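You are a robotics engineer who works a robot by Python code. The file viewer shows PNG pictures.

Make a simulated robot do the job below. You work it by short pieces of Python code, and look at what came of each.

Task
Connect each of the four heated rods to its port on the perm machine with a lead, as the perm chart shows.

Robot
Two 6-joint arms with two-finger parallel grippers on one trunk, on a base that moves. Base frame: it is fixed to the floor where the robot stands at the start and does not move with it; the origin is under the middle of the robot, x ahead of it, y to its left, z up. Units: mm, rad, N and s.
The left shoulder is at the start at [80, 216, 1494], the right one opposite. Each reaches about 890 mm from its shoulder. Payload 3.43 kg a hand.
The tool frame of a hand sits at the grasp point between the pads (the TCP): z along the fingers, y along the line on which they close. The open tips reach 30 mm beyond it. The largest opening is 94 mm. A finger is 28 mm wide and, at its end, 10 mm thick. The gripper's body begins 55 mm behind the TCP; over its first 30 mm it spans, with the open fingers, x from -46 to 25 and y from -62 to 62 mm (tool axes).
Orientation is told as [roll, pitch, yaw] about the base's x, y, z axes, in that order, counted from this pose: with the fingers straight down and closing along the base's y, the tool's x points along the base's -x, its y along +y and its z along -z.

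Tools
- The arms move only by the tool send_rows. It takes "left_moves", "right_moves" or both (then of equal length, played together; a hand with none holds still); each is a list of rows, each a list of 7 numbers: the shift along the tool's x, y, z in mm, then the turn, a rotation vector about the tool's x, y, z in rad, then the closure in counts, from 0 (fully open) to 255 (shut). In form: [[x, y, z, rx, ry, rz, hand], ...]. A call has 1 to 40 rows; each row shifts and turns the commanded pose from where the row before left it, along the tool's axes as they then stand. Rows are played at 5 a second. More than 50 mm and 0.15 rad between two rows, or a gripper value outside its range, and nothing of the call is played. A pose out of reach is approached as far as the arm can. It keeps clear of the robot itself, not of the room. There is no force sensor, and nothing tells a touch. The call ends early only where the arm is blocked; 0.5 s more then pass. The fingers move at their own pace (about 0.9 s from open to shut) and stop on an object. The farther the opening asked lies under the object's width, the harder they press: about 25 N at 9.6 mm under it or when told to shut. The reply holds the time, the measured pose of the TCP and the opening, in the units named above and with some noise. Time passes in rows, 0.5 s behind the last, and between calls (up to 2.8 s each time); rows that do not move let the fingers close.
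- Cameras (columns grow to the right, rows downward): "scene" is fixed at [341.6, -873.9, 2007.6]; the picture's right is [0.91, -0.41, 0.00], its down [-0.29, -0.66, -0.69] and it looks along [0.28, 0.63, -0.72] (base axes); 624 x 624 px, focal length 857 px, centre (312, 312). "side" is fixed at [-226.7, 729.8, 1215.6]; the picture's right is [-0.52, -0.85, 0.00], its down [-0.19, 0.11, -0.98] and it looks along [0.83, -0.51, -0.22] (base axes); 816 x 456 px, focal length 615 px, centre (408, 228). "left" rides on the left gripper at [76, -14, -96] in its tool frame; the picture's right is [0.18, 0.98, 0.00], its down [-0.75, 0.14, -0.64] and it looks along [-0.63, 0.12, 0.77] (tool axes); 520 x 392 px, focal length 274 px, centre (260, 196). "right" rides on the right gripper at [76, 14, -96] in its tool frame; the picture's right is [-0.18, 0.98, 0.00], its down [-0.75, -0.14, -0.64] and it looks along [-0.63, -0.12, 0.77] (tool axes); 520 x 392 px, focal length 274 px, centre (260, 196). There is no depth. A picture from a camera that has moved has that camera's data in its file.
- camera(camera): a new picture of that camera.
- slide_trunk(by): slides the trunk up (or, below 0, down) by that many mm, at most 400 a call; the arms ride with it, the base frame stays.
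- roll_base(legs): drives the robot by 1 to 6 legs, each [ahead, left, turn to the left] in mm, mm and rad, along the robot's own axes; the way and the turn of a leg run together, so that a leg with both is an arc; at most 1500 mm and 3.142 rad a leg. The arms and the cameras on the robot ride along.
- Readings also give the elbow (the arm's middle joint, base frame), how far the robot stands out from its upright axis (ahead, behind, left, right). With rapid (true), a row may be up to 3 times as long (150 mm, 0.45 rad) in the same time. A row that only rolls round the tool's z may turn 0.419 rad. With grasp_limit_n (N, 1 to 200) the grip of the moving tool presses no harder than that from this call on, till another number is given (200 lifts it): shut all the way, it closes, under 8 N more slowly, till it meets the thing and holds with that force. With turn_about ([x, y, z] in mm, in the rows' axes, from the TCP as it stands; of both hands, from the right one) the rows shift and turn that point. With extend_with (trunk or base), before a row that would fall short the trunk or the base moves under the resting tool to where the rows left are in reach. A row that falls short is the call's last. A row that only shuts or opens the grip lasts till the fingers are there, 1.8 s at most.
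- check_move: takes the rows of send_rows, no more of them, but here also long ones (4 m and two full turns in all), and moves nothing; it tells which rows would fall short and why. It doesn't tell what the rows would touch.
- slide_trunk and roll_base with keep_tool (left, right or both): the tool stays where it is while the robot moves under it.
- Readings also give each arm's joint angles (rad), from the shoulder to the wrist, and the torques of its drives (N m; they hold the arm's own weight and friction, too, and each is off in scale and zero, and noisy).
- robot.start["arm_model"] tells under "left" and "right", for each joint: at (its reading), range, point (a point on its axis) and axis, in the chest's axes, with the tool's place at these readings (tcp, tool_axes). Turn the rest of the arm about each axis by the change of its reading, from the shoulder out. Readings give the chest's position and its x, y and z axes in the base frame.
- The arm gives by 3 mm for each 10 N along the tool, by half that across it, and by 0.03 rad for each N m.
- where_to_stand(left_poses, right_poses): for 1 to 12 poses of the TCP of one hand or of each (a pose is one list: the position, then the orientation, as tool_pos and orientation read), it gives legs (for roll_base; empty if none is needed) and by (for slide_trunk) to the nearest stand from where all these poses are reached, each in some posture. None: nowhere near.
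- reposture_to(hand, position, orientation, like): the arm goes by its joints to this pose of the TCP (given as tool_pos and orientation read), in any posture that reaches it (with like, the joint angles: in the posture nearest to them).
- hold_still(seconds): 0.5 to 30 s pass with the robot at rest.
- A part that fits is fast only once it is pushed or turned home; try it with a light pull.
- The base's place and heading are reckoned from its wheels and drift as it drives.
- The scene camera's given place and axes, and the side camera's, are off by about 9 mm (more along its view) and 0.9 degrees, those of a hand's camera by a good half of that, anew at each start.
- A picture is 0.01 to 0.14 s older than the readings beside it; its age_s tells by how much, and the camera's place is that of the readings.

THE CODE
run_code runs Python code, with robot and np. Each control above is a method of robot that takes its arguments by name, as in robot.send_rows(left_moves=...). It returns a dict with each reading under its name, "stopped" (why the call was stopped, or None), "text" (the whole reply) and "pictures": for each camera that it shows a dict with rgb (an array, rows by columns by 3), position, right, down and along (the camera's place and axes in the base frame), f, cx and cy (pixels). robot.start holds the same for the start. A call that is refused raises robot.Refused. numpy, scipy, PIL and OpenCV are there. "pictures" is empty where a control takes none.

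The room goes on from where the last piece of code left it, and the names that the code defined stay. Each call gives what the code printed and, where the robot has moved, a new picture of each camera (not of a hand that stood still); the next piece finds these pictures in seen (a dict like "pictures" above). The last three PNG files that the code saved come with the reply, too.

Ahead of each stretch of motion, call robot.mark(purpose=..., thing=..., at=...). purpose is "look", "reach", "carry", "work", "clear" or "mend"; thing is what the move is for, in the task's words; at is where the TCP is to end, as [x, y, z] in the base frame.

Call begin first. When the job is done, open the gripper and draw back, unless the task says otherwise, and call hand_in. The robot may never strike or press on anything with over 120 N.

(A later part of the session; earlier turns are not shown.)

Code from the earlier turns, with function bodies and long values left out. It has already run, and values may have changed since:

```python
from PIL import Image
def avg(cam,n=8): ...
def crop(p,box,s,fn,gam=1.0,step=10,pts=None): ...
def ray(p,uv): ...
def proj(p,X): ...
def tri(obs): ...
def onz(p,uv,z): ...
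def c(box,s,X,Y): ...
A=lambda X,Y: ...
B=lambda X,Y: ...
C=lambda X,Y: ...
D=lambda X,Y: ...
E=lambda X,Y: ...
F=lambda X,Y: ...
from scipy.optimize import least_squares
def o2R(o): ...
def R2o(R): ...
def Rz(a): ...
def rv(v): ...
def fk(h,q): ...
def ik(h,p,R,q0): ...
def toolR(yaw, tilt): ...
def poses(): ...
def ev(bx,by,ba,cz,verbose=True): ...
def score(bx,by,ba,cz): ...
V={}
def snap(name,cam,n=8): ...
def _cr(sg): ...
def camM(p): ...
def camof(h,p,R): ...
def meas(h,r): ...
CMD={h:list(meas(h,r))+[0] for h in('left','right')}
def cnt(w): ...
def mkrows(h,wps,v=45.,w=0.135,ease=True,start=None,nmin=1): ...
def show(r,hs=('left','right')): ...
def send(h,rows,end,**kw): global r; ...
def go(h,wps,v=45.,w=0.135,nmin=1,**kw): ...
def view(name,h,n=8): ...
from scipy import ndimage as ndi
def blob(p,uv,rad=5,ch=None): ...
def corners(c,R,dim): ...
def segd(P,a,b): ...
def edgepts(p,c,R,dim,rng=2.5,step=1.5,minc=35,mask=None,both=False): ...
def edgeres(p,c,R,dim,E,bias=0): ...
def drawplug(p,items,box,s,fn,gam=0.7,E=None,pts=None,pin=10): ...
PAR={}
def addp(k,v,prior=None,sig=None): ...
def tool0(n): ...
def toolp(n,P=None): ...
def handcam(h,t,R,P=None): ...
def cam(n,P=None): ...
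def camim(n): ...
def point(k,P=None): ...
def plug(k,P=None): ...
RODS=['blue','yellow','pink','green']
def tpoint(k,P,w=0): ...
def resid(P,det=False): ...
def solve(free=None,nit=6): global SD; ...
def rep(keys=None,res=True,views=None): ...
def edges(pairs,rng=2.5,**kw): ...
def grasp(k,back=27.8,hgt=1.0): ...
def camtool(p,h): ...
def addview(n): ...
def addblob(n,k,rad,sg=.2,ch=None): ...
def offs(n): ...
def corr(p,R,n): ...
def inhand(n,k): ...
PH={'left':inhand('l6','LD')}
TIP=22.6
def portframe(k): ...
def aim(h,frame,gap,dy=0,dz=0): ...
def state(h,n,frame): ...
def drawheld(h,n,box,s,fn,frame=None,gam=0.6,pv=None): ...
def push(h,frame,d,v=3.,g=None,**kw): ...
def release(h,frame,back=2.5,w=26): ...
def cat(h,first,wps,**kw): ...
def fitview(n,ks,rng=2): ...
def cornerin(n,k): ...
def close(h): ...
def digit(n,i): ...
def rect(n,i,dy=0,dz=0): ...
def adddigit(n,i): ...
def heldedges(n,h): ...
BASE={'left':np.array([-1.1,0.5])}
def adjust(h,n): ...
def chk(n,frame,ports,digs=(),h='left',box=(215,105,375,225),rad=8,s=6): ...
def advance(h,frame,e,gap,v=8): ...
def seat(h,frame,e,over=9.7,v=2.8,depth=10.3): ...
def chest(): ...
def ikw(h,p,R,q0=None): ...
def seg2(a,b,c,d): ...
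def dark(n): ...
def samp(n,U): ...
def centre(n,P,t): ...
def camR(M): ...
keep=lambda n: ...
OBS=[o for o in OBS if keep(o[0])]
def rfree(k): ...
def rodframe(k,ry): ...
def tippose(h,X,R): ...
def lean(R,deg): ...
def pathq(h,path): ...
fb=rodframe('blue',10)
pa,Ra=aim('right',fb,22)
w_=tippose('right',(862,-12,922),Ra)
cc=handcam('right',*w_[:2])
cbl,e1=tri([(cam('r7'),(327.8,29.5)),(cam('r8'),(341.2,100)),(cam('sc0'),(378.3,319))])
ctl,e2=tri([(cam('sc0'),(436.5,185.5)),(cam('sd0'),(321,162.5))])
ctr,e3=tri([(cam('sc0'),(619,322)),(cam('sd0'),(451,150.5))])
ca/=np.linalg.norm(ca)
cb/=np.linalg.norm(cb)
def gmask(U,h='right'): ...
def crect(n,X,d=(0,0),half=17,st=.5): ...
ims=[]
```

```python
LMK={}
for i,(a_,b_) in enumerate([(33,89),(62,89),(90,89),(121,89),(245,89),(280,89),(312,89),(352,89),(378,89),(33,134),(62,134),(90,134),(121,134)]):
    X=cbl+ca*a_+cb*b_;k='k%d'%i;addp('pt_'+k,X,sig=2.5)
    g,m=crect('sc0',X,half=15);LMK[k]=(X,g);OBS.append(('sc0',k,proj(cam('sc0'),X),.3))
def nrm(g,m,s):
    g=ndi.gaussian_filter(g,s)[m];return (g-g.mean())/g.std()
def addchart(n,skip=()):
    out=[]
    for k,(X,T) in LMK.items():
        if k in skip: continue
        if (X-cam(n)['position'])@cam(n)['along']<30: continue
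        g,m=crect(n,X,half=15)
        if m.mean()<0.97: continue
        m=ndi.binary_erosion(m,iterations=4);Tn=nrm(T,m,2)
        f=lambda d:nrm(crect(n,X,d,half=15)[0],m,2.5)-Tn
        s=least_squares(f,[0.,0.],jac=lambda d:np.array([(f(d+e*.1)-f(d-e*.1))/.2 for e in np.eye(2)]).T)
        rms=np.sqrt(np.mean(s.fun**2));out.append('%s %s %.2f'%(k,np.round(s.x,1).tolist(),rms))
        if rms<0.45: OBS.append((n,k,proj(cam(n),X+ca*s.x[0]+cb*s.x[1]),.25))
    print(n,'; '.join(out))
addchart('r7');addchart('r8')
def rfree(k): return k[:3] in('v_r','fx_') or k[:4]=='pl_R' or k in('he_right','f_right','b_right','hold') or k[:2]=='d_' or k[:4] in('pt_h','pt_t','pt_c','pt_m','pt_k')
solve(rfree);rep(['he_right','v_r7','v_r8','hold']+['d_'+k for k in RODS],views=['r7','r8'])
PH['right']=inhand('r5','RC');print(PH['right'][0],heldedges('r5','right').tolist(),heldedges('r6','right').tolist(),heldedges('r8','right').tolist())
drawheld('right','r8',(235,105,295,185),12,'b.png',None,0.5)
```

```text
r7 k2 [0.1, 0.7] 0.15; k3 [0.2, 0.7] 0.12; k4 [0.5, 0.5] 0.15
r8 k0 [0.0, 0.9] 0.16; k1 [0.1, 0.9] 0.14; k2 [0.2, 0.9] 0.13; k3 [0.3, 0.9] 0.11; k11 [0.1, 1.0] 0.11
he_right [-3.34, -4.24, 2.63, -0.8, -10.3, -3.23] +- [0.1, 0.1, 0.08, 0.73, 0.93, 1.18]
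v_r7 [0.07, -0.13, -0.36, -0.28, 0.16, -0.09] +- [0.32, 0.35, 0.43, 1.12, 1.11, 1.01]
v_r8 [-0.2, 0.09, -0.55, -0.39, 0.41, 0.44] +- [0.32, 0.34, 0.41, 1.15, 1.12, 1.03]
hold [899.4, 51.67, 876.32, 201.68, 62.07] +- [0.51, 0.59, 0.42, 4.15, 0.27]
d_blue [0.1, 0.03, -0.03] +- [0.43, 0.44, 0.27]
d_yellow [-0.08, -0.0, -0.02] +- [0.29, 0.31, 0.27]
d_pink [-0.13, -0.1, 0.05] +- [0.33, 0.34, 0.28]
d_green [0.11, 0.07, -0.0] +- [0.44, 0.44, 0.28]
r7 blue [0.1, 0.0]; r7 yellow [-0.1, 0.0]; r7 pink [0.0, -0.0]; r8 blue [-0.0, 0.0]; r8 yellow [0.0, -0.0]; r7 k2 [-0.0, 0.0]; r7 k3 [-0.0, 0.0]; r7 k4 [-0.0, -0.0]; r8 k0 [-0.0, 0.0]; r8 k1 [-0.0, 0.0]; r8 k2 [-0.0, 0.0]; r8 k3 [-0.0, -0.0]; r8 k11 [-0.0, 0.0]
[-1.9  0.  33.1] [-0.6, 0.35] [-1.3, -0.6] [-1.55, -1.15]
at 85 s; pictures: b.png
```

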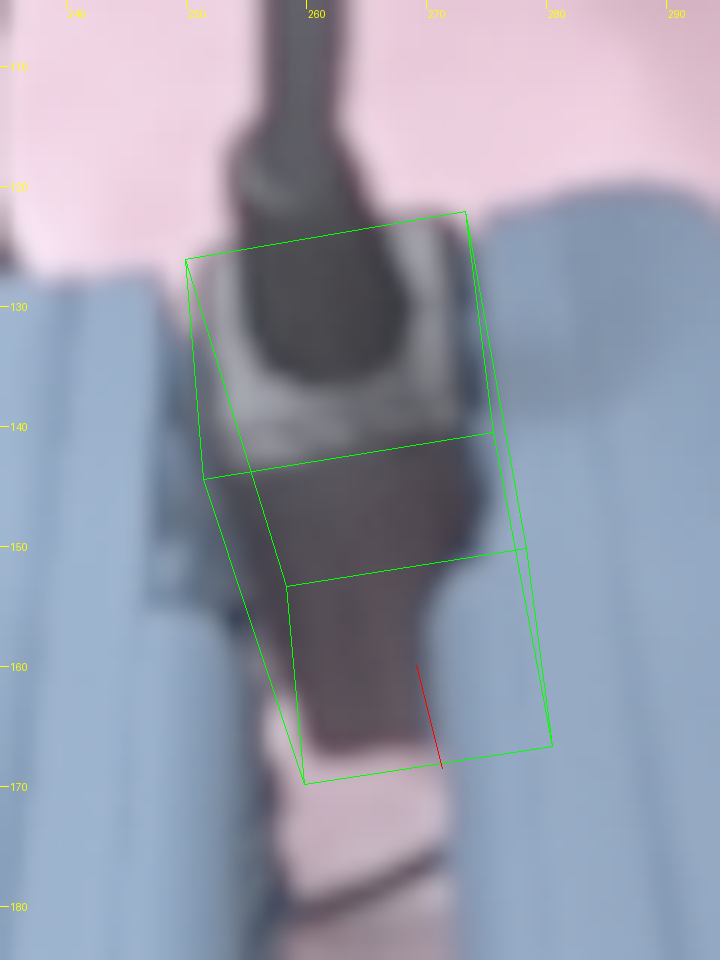

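```python
BASE['right']=heldedges('r5','right');adjust('right','r6');BASE['right']=heldedges('r8','right')
fb=rodframe('blue',10);o=offs('r8')[0]*0.8
pa,Ra=aim('right',fb,10)
go('right',[(aim('right',fb,28)[0]+[-7,-12,0]-o,Ra,None),(pa-o,Ra,None)],v=18)
def chkr(n,frame,rods=(),box=(200,60,440,240),s=5,skip=()):
    view(n,'right');addview(n)
    for k in rods: addblob(n,k,7,.15)
    addchart(n,skip)
    solve(lambda k:k=='v_'+n);e=state('right',n,frame);print('offs',frame[1].T@offs(n)[0],'vfit',PAR['v_'+n],'sd',SD['v_'+n],'held',(heldedges(n,'right')-BASE['right']).round(2).tolist())
    t,R=toolp(n);ct,Rt=PH['right'];c_=camim(n)
    k=min(RODS,key=lambda k:np.linalg.norm(point(k)-frame[0]));th=np.linspace(0,2*np.pi,25)
    ring=np.vstack([frame[0]+rr*np.stack([np.cos(th),np.sin(th),0*th],1) for rr in(RAD[k],2.9)])
    drawplug(c_,[(t+R@ct,R@Rt,PAR['dim'])],box,s,'a.png',0.6,E=np.c_[np.zeros((50,3)),proj(c_,ring)])
    return e
RAD={'blue':10,'yellow':12,'pink':13.5,'green':15}
e,a=chkr('r9',fb)
def sideview(n,frame,fn='b.png'):
    snap('sd'+n,'side',8);u,v=proj(cam('sd0'),frame[0]).astype(int)
    drawheld('right',n,(u-25,v-35,u+35,v+15),16,fn,frame,0.7,pv='sd'+n)
sideview('r9',fb)
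```

```text
in-hand shift up, pitch [-0.52, 4.72] [0.0, -0.04999999999999999]
right pos [897.7  21.3 924.8] err [-0.7 -0.8 -0.1] rot mrad [ 0.2 -2.1  3.8] w 11.4 q [0.086, 0.717, 0.0, 0.698, 1.154, -1.426, 1.463] tq [0.04, 14.57, 0.51, 8.46, 1.52, -0.21, 0.14]
stopped None t 86.5 chest [210.7, -28.4, 1345.0]
r9 k0 [-0.5, 0.5] 0.14; k1 [-0.3, 0.5] 0.13; k2 [-0.1, 0.5] 0.12; k3 [0.2, 0.5] 0.10; k10 [-0.4, 0.7] 0.12
tip in socket frame [-10.72, -1.23, -0.26] rot mrad [-3.9  0.6  2. ]
offs [-0.2  0.3 -0. ] vfit [ 0.4  0.4 -1.  -0.2 -0.   0.2] sd [0.2 0.2 0.3 1.1 1.1 1.1] held [0.05, -0.25]
at 86 s; pictures: scene, right, side, a.png, b.png
```

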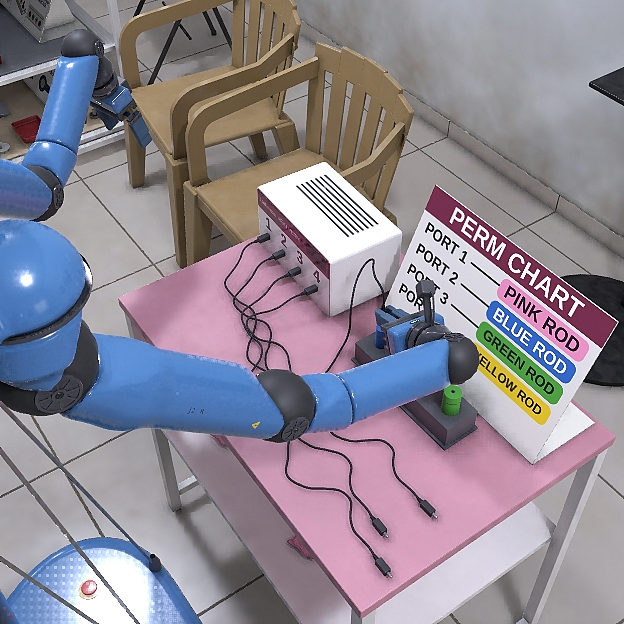

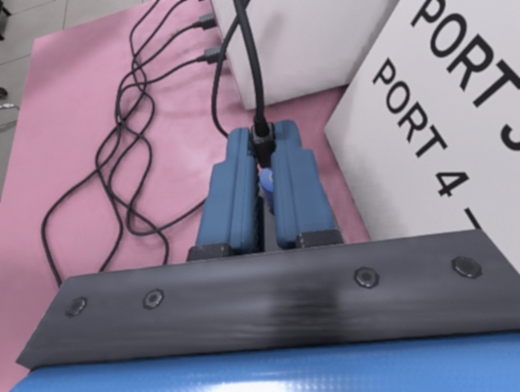

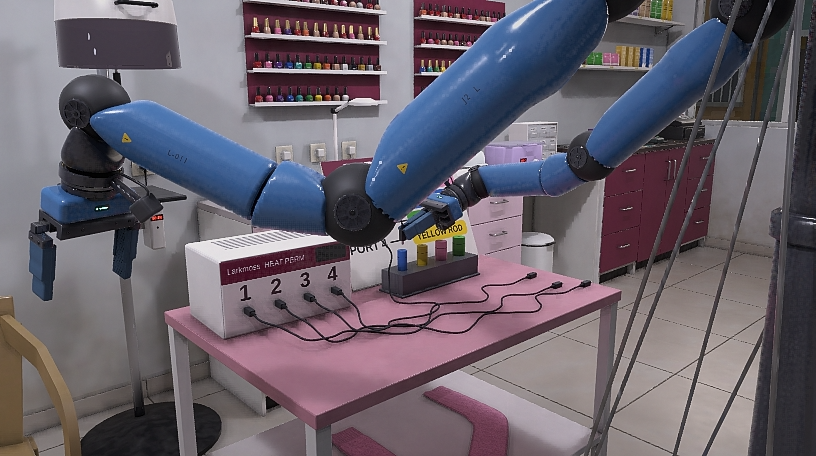

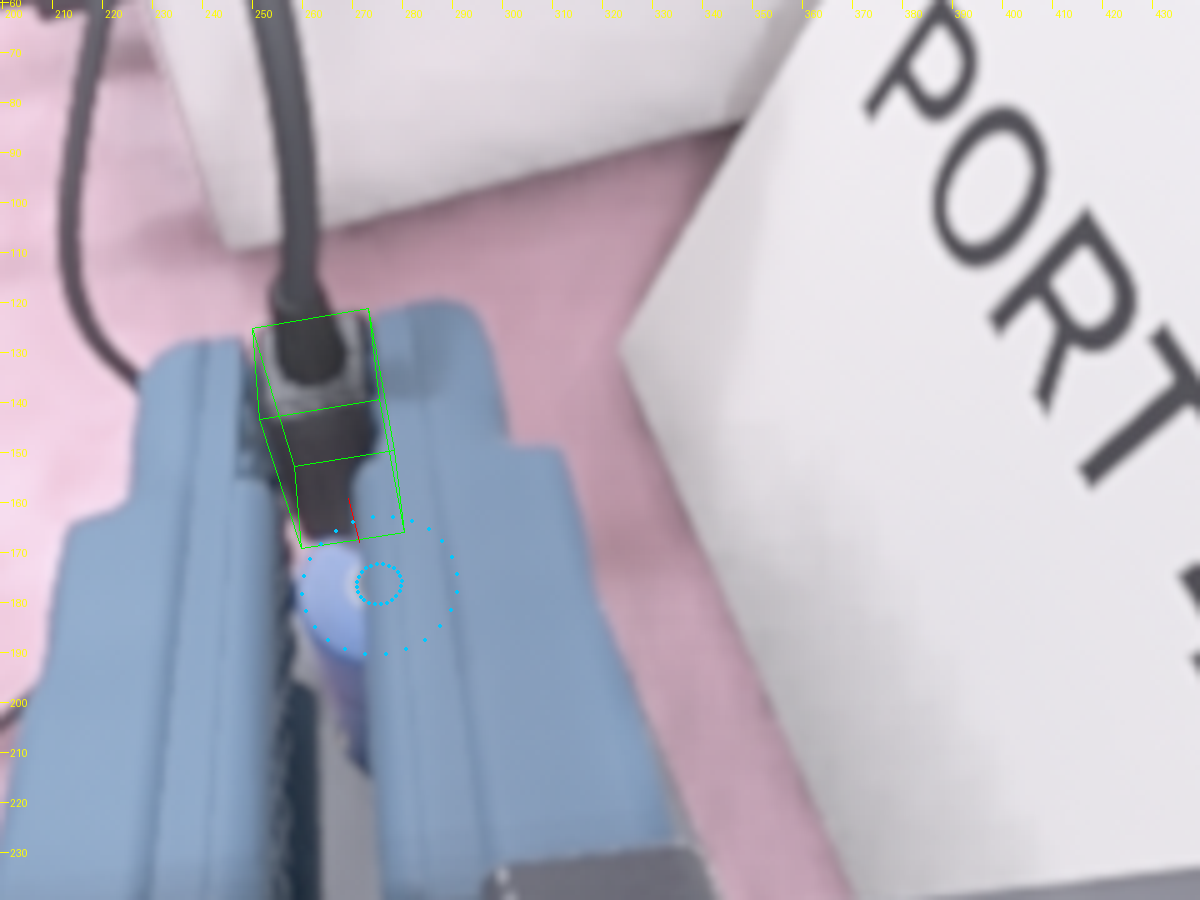

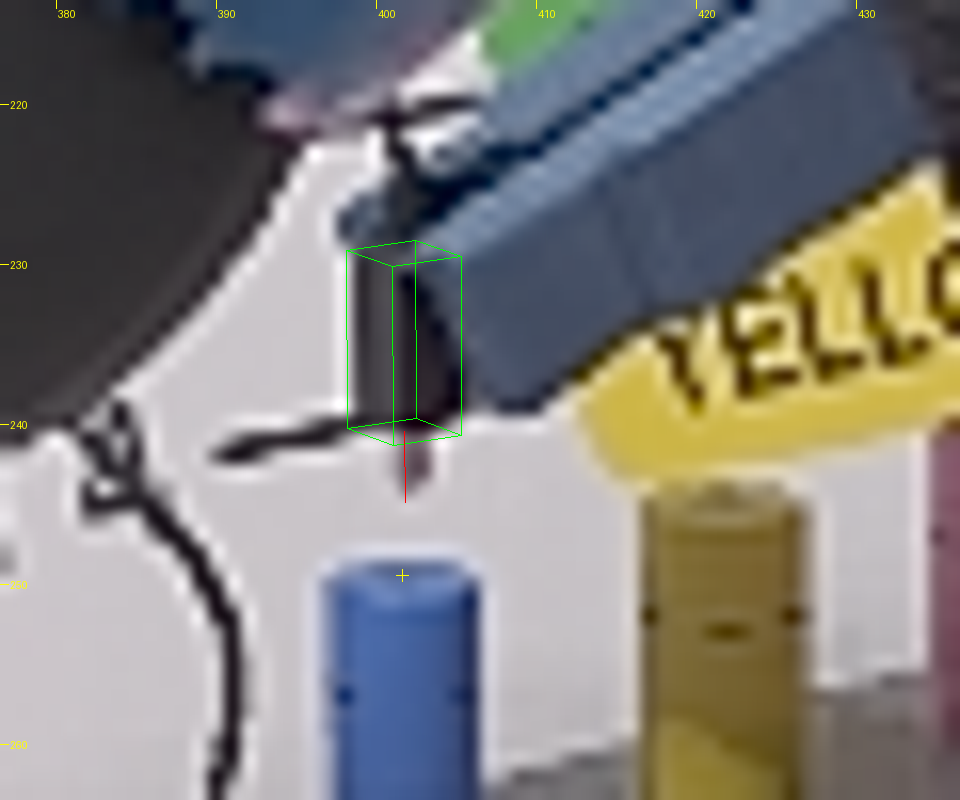

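```python
def rim(n,k,rad,ths,rng=2.5):
    c_=cam(n);a=np.asarray(V[n]['rgb'],float);X=point(k);out=[];ss=np.arange(-rng,rng+.01,.1)
    for th in ths:
        d=np.array([np.cos(th),np.sin(th),0]);P=proj(c_,X+rad*d);t=proj(c_,X+rad*d+.1*np.array([-d[1],d[0],0]))-P;t/=np.linalg.norm(t)
        nn=np.array([t[1],-t[0]]);dn=(proj(c_,X+(rad+.1)*d)-P)@nn/.1
        if dn<0: nn=-nn;dn=-dn
        Q=P+ss[:,None]*nn;g=np.array([ndi.map_coordinates(a[...,ch],[Q[:,1]-.5,Q[:,0]-.5],order=3) for ch in range(3)])
        m=np.linalg.norm(np.gradient(g,axis=1),axis=0);i=np.argmax(m)
        out.append((th,ss[i]/dn,m[i]*10,*Q[i]))
    return np.array(out)
for n,k in[('r7','blue'),('r8','blue'),('r7','yellow'),('r8','yellow'),('r7','pink'),('r1','green')]:
    o=rim(n,k,RAD[k],np.linspace(0,2*np.pi,24,endpoint=False));A_=np.c_[np.ones(24),np.cos(o[:,0]),np.sin(o[:,0])]
    s=least_squares(lambda x:A_@x-o[:,1],[0,0,0],loss='cauchy',f_scale=.2);print(n,k,np.round(s.x+[RAD[k],0,0],2).tolist(),np.round(s.fun.std(),2))
o=rim('r9','blue',10,np.radians(np.arange(150,275,10)));print(np.c_[np.degrees(o[:,0]),o[:,1]*10,o[:,2:]])
crop(V['r9'],(245,150,295,200),16,'a.png',0.8)
```

```text
r7 blue [10.79, -0.24, -0.65] 0.2
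r8 blue [10.69, -0.12, -0.59] 0.18
r7 yellow [12.54, -0.24, -0.32] 0.35
r8 yellow [12.46, -0.19, -0.22] 0.22
r7 pink [13.99, -0.31, -0.16] 0.17
r1 green [15.09, -1.04, -1.44] 0.38
[[150.   17.5  39.9 259.8 170.6]
 [160.   17.   90.8 258.6 173.3]
 [170.    9.3  69.2 259.1 176.3]
 [180.    6.5 101.4 259.4 178.9]
 [190.    5.8  66.4 260.  181.4]
 [200.   16.   31.2 259.4 184.5]
 [210.    1.3  34.3 262.8 185.6]
 [220.    3.9  42.  264.3 187.7]
 [230.    4.6  42.4 266.4 189.3]
 [240.    6.7  42.5 268.7 190.8]
 [250.    8.2  42.2 271.4 191.8]
 [260.   10.3   4.  274.3 192.4]
 [270.   -6.2   1.7 277.  189.9]]
at 86 s; pictures: a.png
```

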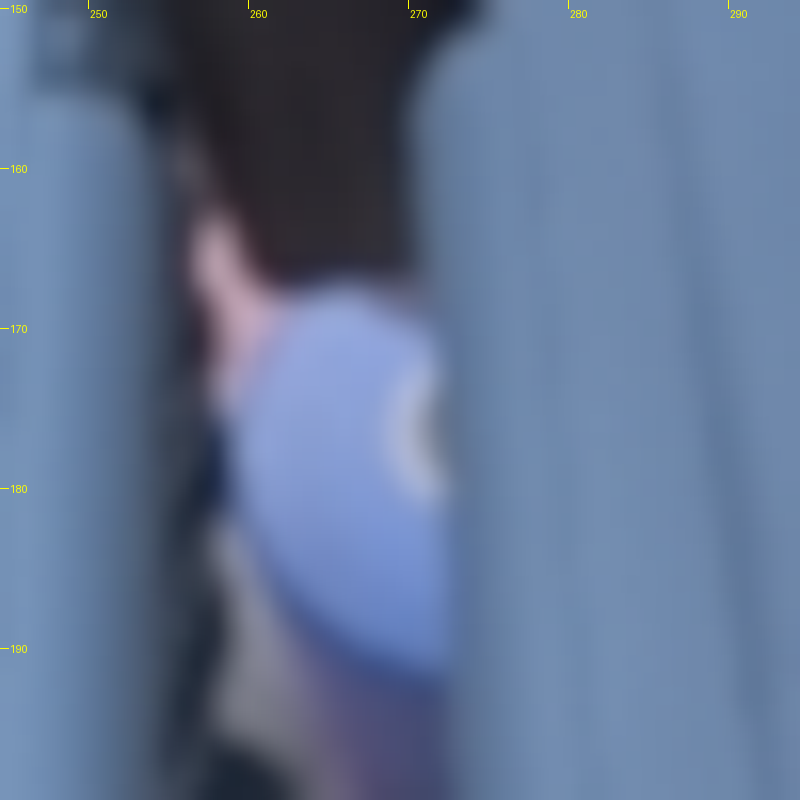

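```python
RAD={'blue':10.7,'yellow':12.5,'pink':14,'green':15.3}
advance('right',fb,e+[0,0.15,0.1],3,v=5)
e,a=chkr('r10',fb,box=(240,135,310,205),s=12)
sideview('r10',fb)
```

```text
right pos [900.7  23.  917. ] err [ 1.2  1.1 -0.2] rot mrad [ 0.2 -1.7  2.7] w 11.4 q [0.086, 0.744, 0.0, 0.625, 1.161, -1.407, 1.419] tq [0.01, 14.72, 1.01, 8.39, 1.55, -0.26, 0.17]
stopped None t 87.2 chest [210.8, -28.5, 1345.0]
r10 k0 [-1.3, 0.6] 0.14; k1 [-1.1, 0.6] 0.13; k2 [-1.0, 0.6] 0.12; k3 [-0.9, 0.6] 0.10
tip in socket frame [-2.86, 0.74, 0.48] rot mrad [-2.3  0.7  1.3]
offs [-0.1  1.2  0.5] vfit [ 0.2 -0.8 -0.5 -0.3  0.1 -0.4] sd [0.2 0.2 0.3 1.1 1.2 1.1] held [0.0, -0.2]
at 87 s; pictures: scene, right, side, a.png, b.png
```

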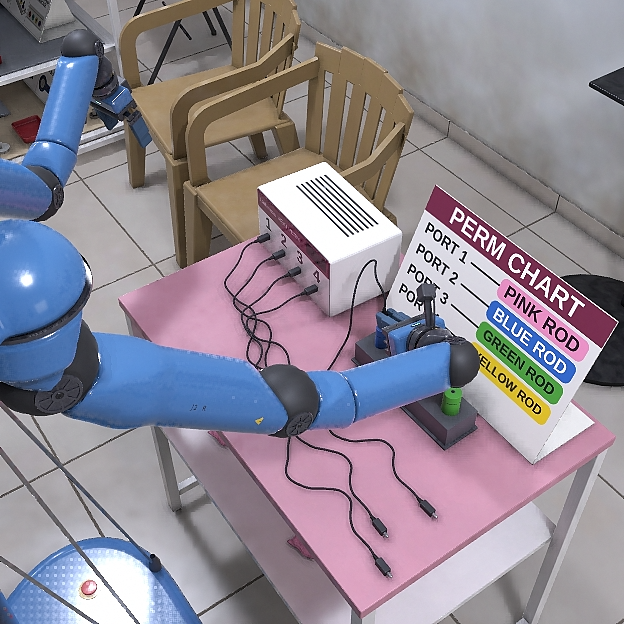

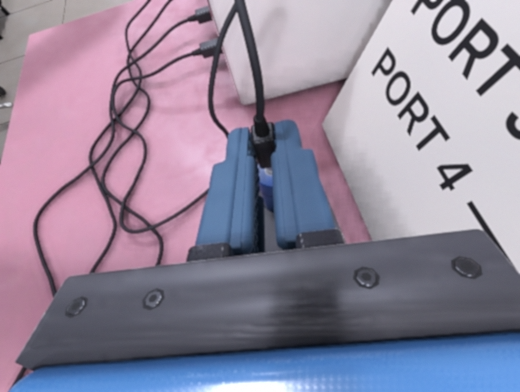

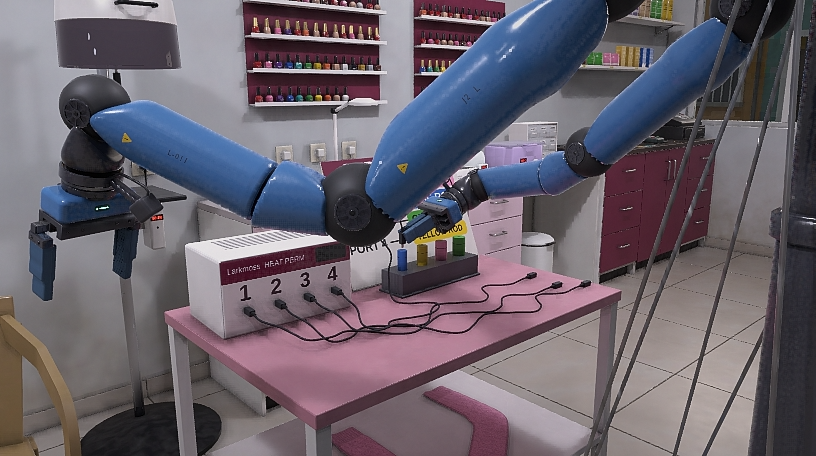

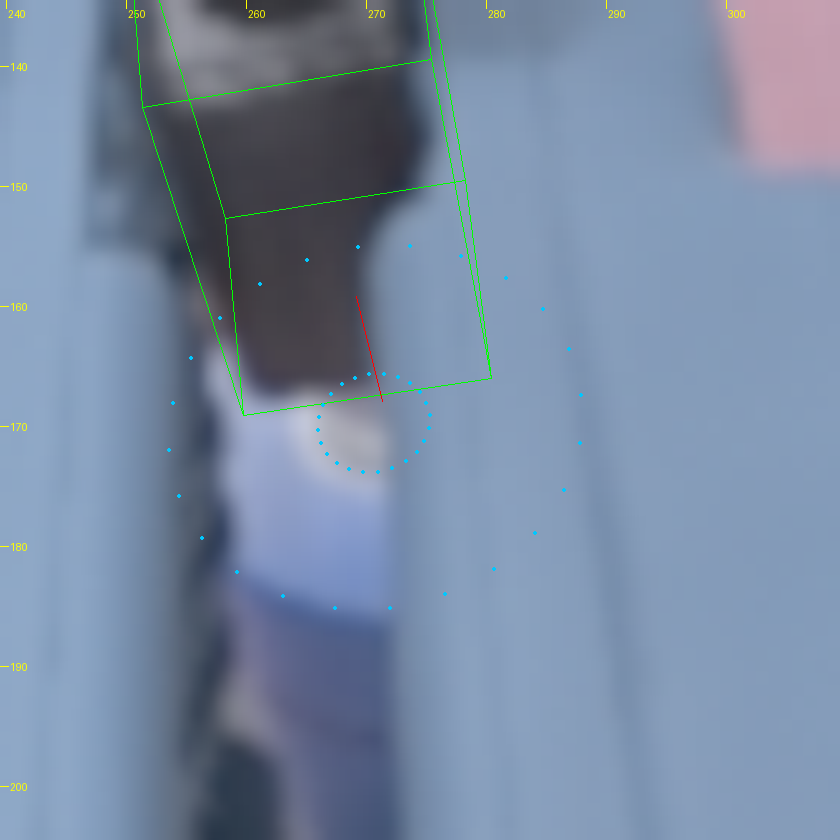

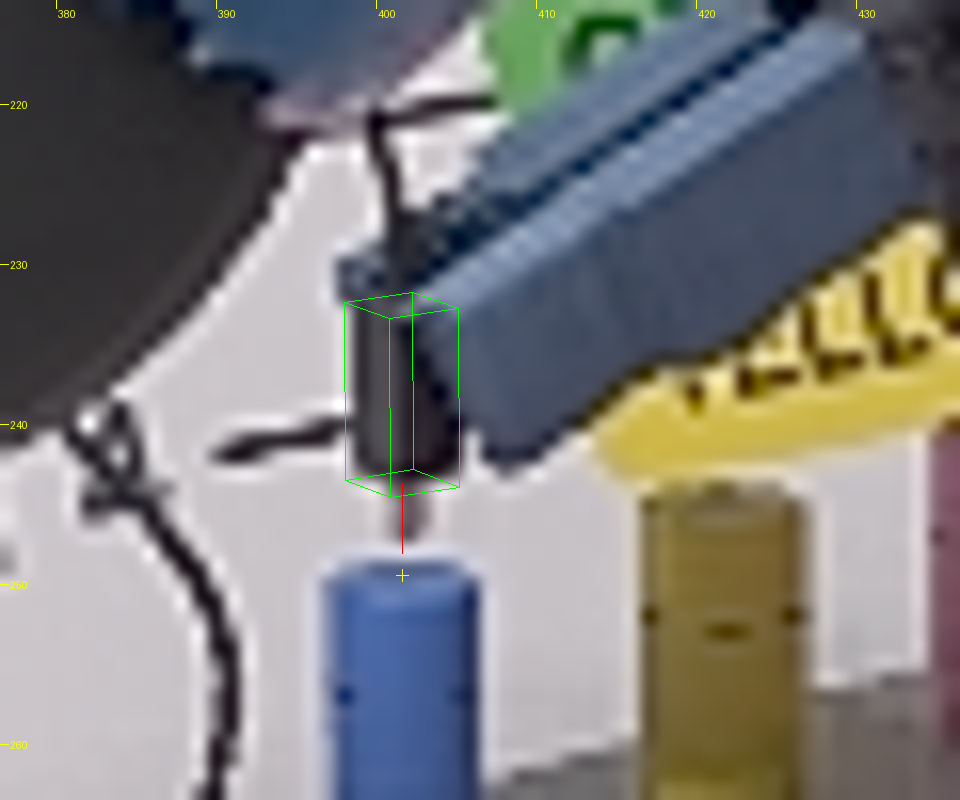

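```python
robot.mark(purpose="work",thing="press the plug into the blue rod",at=aim('right',fb,-10)[0].round(0).tolist())
seat('right',fb,np.array([-3.5,0.9,0.85]),over=7.5,depth=10.2)
e,a=chkr('r11',fb,box=(240,120,310,205),s=10)
sideview('r11',fb)
```

```text
right pos [899.8  23.4 902.9] err [1.2 0.6 6.9] rot mrad [17.4 -7.4  3. ] w 11.4 q [0.087, 0.803, 0.0, 0.449, 1.197, -1.365, 1.3] tq [0.57, 8.71, 0.36, 2.44, -1.88, 0.15, 0.06]
stopped None t 89.4 chest [209.4, -27.7, 1344.6]
r11 k0 [-1.5, 0.7] 0.14; k1 [-1.2, 0.7] 0.12; k2 [-1.1, 0.7] 0.11; k3 [-0.9, 0.6] 0.10
tip in socket frame [10.93, -0.45, -0.66] rot mrad [-2.2 16.5  7.1]
offs [-7.   0.7  0.9] vfit [ 0.3 -0.9 -0.6 -0.5  0.1 -0.1] sd [0.2 0.2 0.3 1.1 1.2 1.1] held [-0.05, -0.2]
at 89 s; pictures: scene, right, side, a.png, b.png
```

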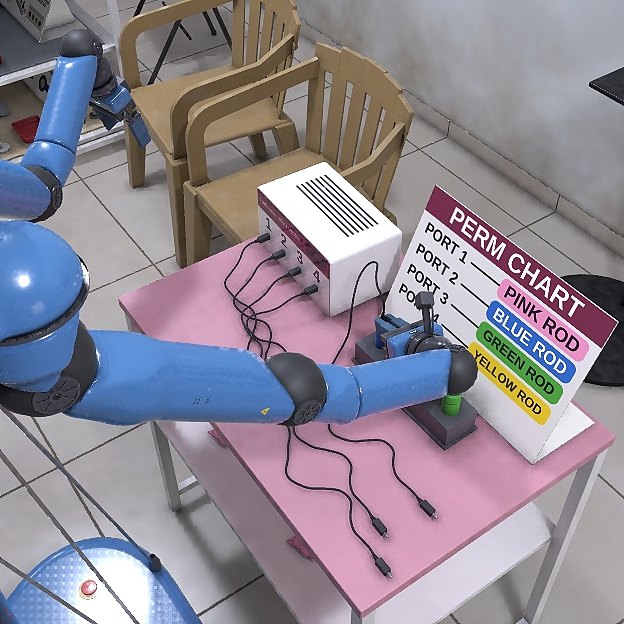

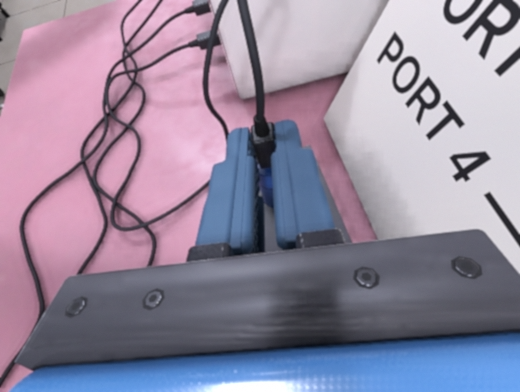

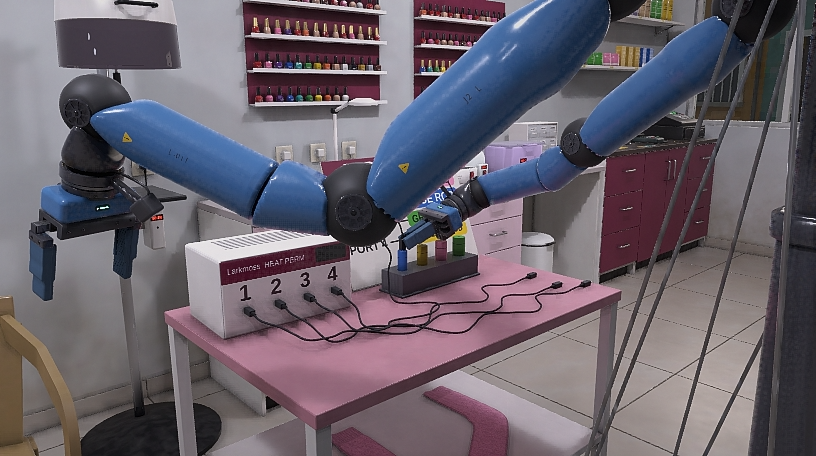

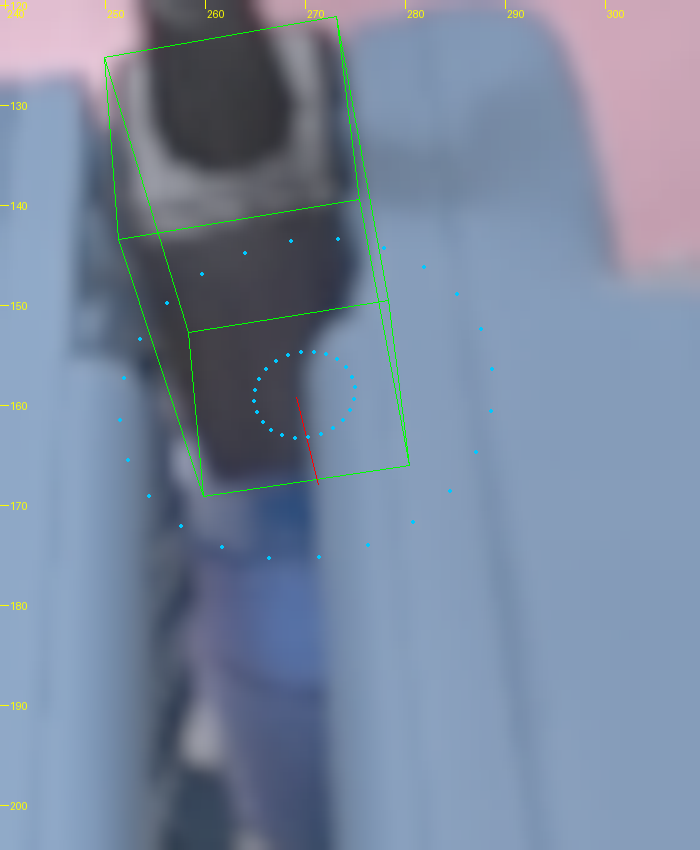

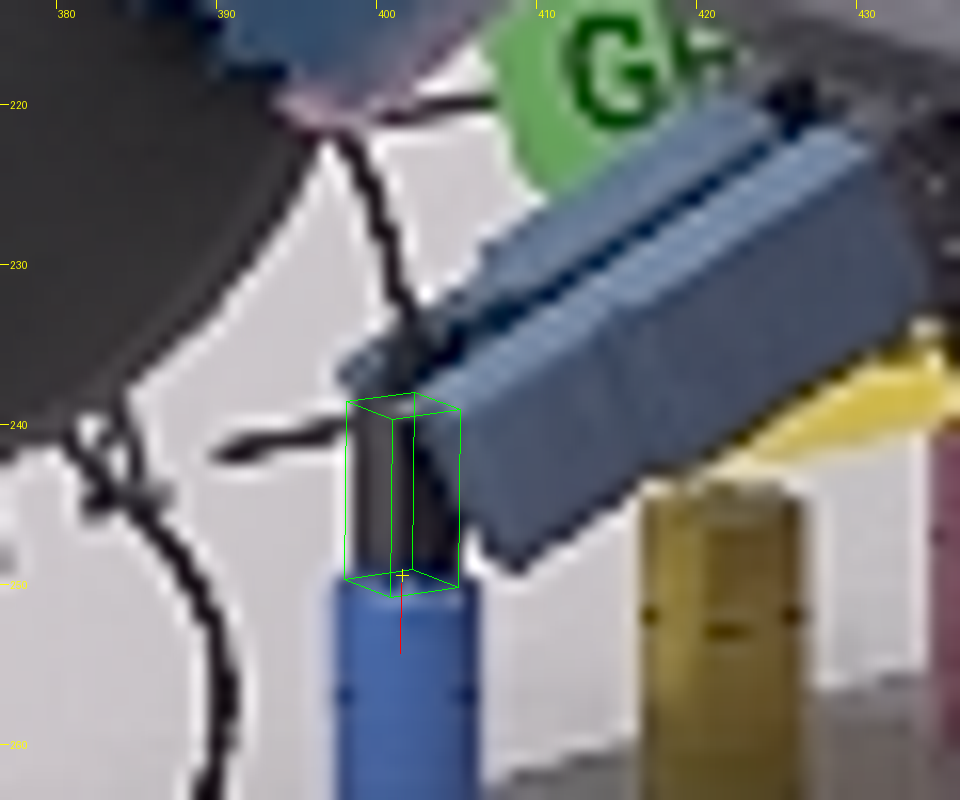

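```python
robot.mark(purpose="work",thing="light pull on the plug in the blue rod",at=aim('right',fb,-10)[0].round(0).tolist())
push('right',fb,[-9.3,0,0],v=3)
e,a=chkr('r12',fb,box=(240,120,310,205),s=8)
sideview('r12',fb)
```

```text
right pos [898.7  23.2 904.8] err [ 0.1  0.4 -0.5] rot mrad [ 1.2 -1.2  3.6] w 11.4 q [0.086, 0.764, 0.0, 0.543, 1.171, -1.384, 1.363] tq [0.16, 14.87, 0.4, 8.25, 1.67, -0.13, -0.01]
stopped None t 90.8 chest [211.5, -28.6, 1343.3]
r12 k0 [-0.7, 1.2] 0.14; k1 [-0.5, 1.2] 0.12; k2 [-0.5, 1.1] 0.11; k3 [-0.3, 1.2] 0.10
tip in socket frame [8.97, -1.07, 0.13] rot mrad [-2.7  0.4  1.1]
offs [-0.2  0.3  1. ] vfit [-0.1 -0.4 -0.8 -0.4  0.3 -0.2] sd [0.2 0.2 0.3 1.1 1.2 1.1] held [-0.25, -0.2]
at 91 s; pictures: scene, side, a.png, b.png
```

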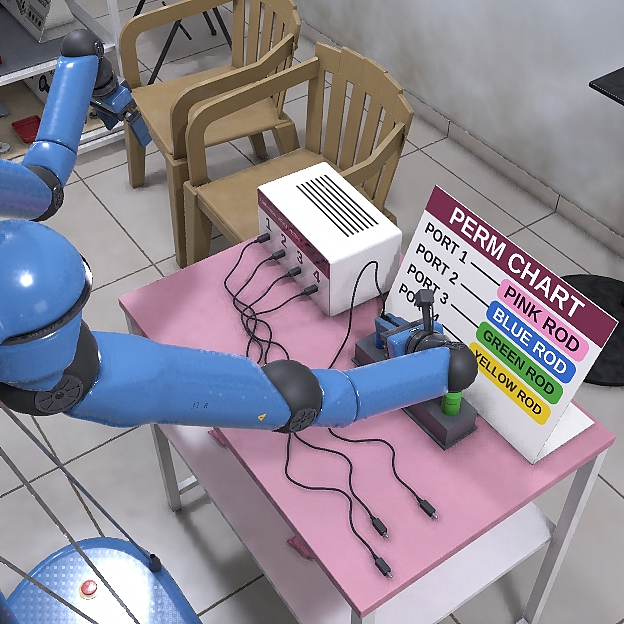

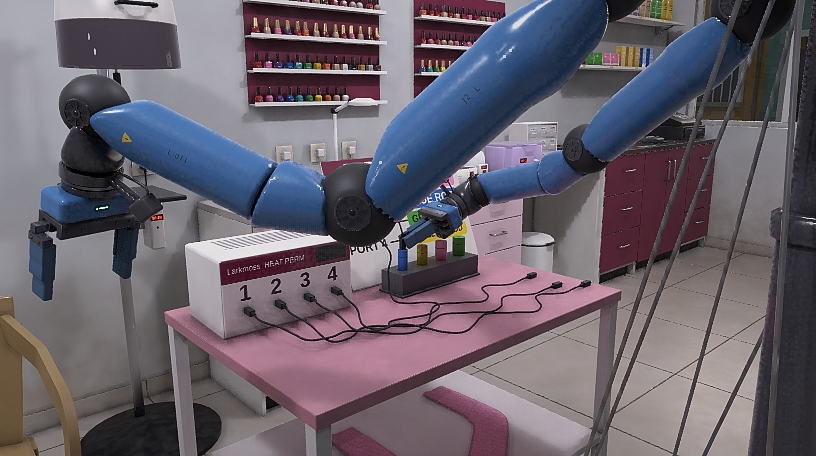

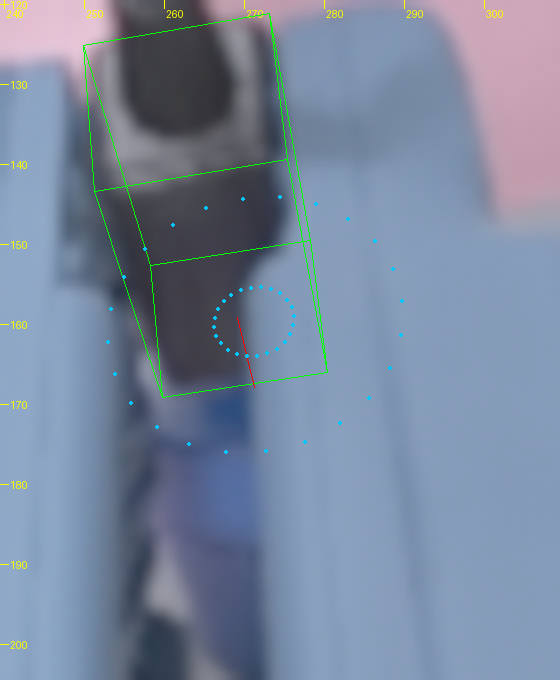

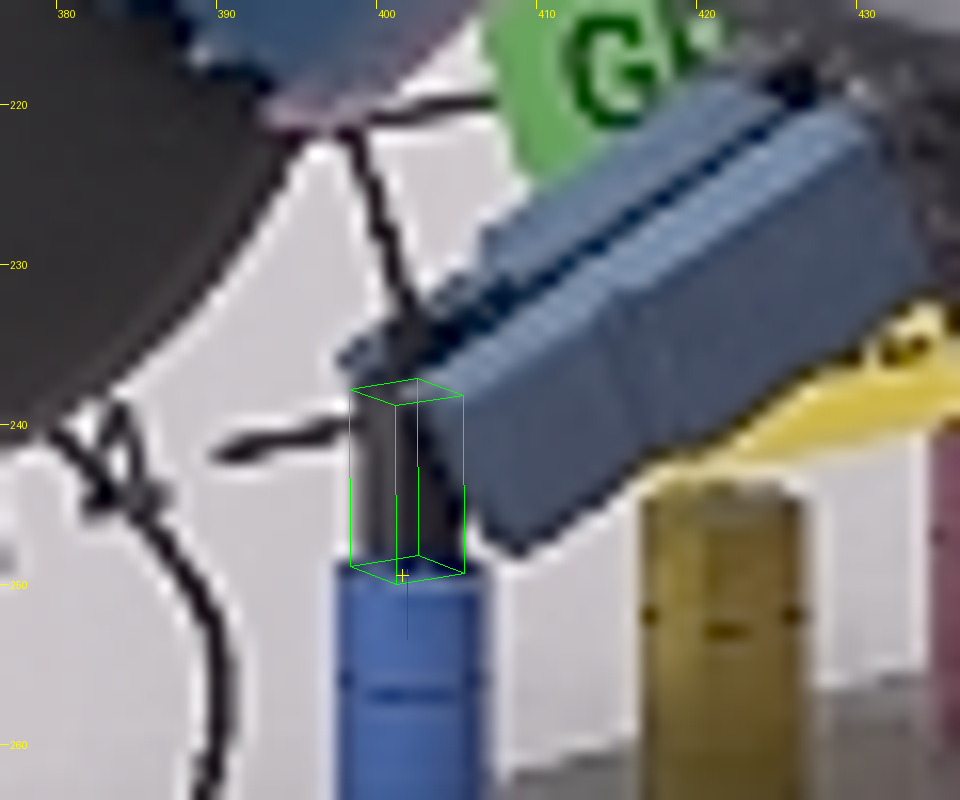

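```python
def releaseR(frame,d,w=26):
    p,R,_=CMD['right'];d=frame[1]@np.array(d,float)
    rows=[[*map(float,R.T@d),0,0,0,255],[0,0,0,0,0,0,255],[0,0,0,0,0,0,cnt(w)]]
    return rows,[p+d,R,cnt(w)]
robot.mark(purpose="clear",thing="plug in the blue rod",at=(CMD['right'][0]-CMD['right'][1][:,2]*45).round(0).tolist())
f=releaseR(fb,[2.6,0.5,-0.3]);p,R,_=f[1]
rows,end=cat('right',f,[(p-R[:,2]*45+[0,0,5],R,None)],v=20)
send('right',rows,end);view('r13','right');addview('r13');addchart('r13');solve(lambda k:k=='v_r13')
crop(V['r13'],(180,20,420,240),5,'a.png',0.7,pts=[proj(cam('r13'),point(k))-0.5 for k in RODS])
snap('sd13','side',8);crop(V['sd13'],(370,205,480,300),9,'b.png',0.7)
```

```text
right pos [901.2 -17.4 925.8] err [ 1.5  0.4 -0.7] rot mrad [ 2.2 -1.2  3.6] w 26.2 q [0.155, 0.709, 0.0, 0.719, 1.147, -1.494, 1.447] tq [0.43, 14.81, 0.21, 8.01, 1.68, -0.2, 0.01]
stopped None t 93.2 chest [211.6, -28.5, 1343.3]
r13 k0 [0.2, 1.0] 0.17; k1 [0.1, 1.0] 0.14; k2 [0.1, 1.0] 0.13; k3 [0.1, 1.2] 0.11; k11 [-0.0, 1.0] 0.11
at 93 s; pictures: scene, right, side, a.png, b.png
```

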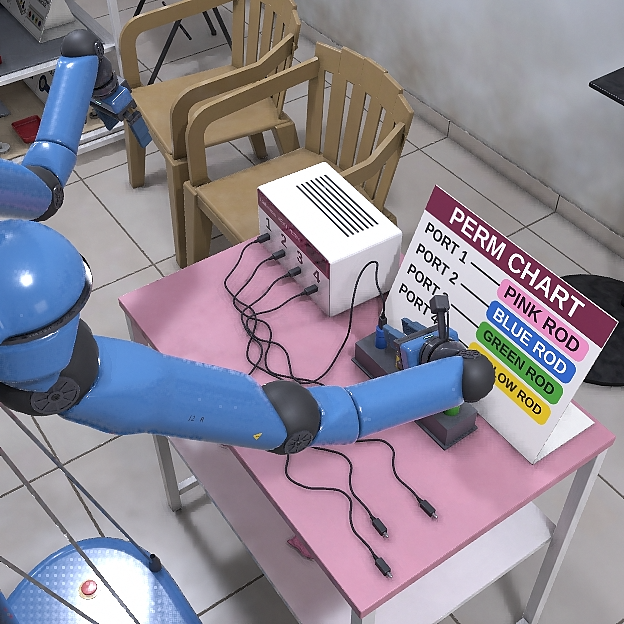

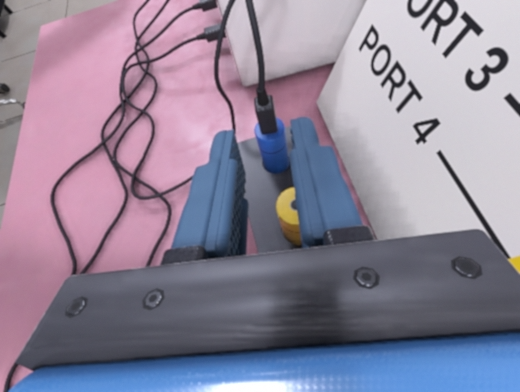

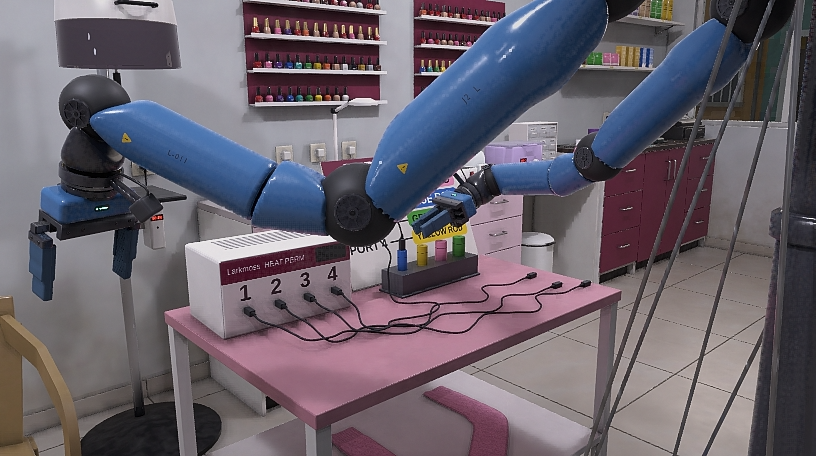

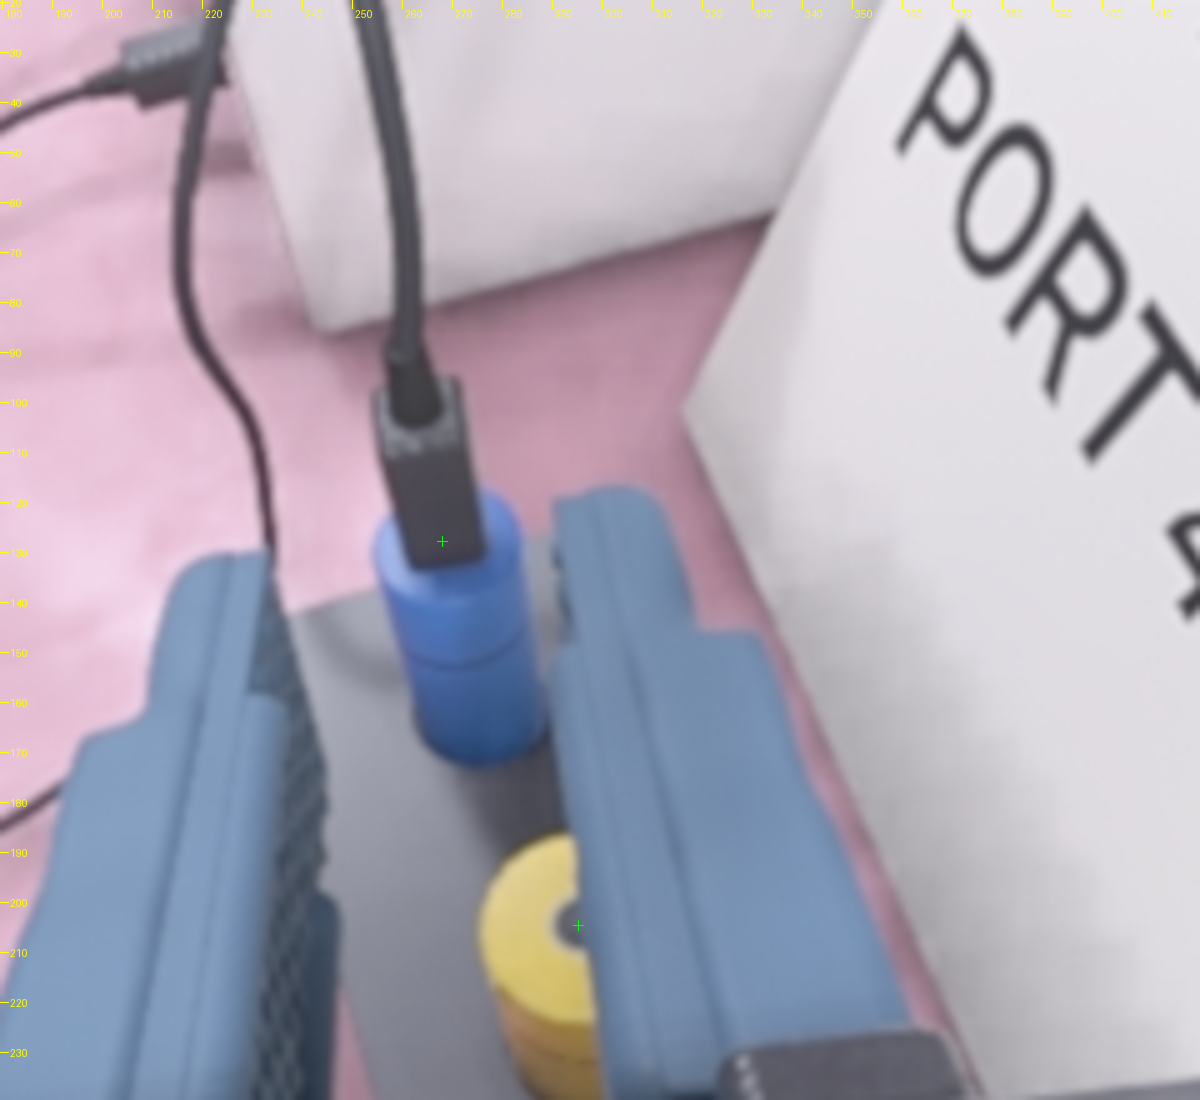

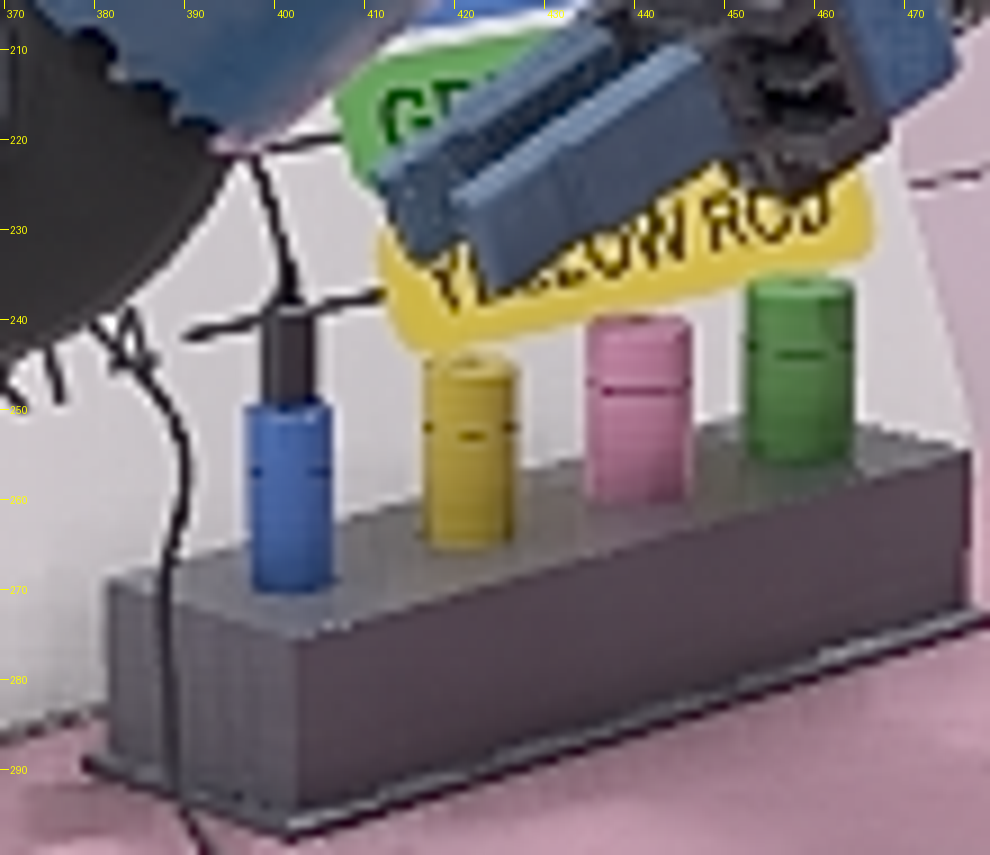

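```python
def boxpts(x,y,z,st=7):
    g=[np.linspace(a,b,max(2,int((b-a)/st)+1)) for a,b in(x,y,z)]
    P=np.array(np.meshgrid(*g)).reshape(3,-1).T;return P
GPTS=np.vstack([boxpts((-14,14),(-28,28),(-55,30)),boxpts((-46,25),(-55,55),(-110,-55)),boxpts((-45,45),(-45,45),(-250,-110),12),boxpts((58,102),(-10,34),(-128,-82))])
DONE={'blue'}
cn=np.cross(ca,cb);cn*=np.sign(cn[0])*-1
def clear(path,held=False):
    out=[]
    for p,R in path:
        P=p+GPTS@R.T
        if held:
            ct,Rt=PH['right'];P=np.vstack([P,p+R@(ct+Rt[:,0]*TIP)])
        d=[]
        for k in RODS:
            X=point(k);dr=np.clip(np.hypot(*(P[:,:2]-X[:2]).T)-RAD[k],0,None);dz=np.clip(P[:,2]-X[2]-(120 if k in DONE else 0),0,None);d.append(np.hypot(dr,dz).min())
        Q=(P-point('blue'))@Rz(0.2);dh=np.linalg.norm(np.c_[np.clip(np.abs(Q[:,0])-38,0,None),np.clip(np.abs(Q[:,1]+93)-130,0,None),np.clip(Q[:,2]+46,0,None)],axis=1).min()
        out.append('%d/%d/%d/%d'%(min(d),dh,((P-cbl)@cn).min(),P[:,2].min()-781))
    print('rods/holder/chart/table',' '.join(out))
pg,Rg=grasp('RD',hgt=1.2);yg=PAR['pl_RD'][2]/1000
wp=[(np.array([868,-115,955.]),lean(toolR(np.radians(-86),np.radians(-48)),7),None),(np.array([828,-205,915.]),lean(toolR(np.radians(-81),np.radians(-5)),19),None),(pg-Rg[:,2]*50,lean(toolR(yg,np.radians(20)),4),None),(pg-Rg[:,2]*24-[0.6,0.3,0],Rg,None)]
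rows,end,path=mkrows('right',wp,v=35,w=0.13);clear(path);pathq('right',path);print(len(rows),robot.check_move(right_moves=rows)['text'])
```

```text
rods/holder/chart/table 31/76/90/125 43/87/112/135 51/94/132/140 60/96/144/139 58/94/153/134 61/91/160/127 67/87/165/118 71/84/170/109 76/83/173/100 82/79/176/92 90/74/179/83 99/73/179/70 92/75/177/55 81/80/172/36 78/67/167/22
0.88/-1.55 1.07/-1.65 1.21/-1.73 1.33/-1.78 1.44/-1.80 1.53/-1.81 1.60/-1.80 1.67/-1.78 1.72/-1.74 1.74/-1.72 1.71/-1.74 1.67/-1.74 1.60/-1.74 1.48/-1.71 1.40/-1.68
15 every row is in reach
at 93 s; pictures: scene, side
```

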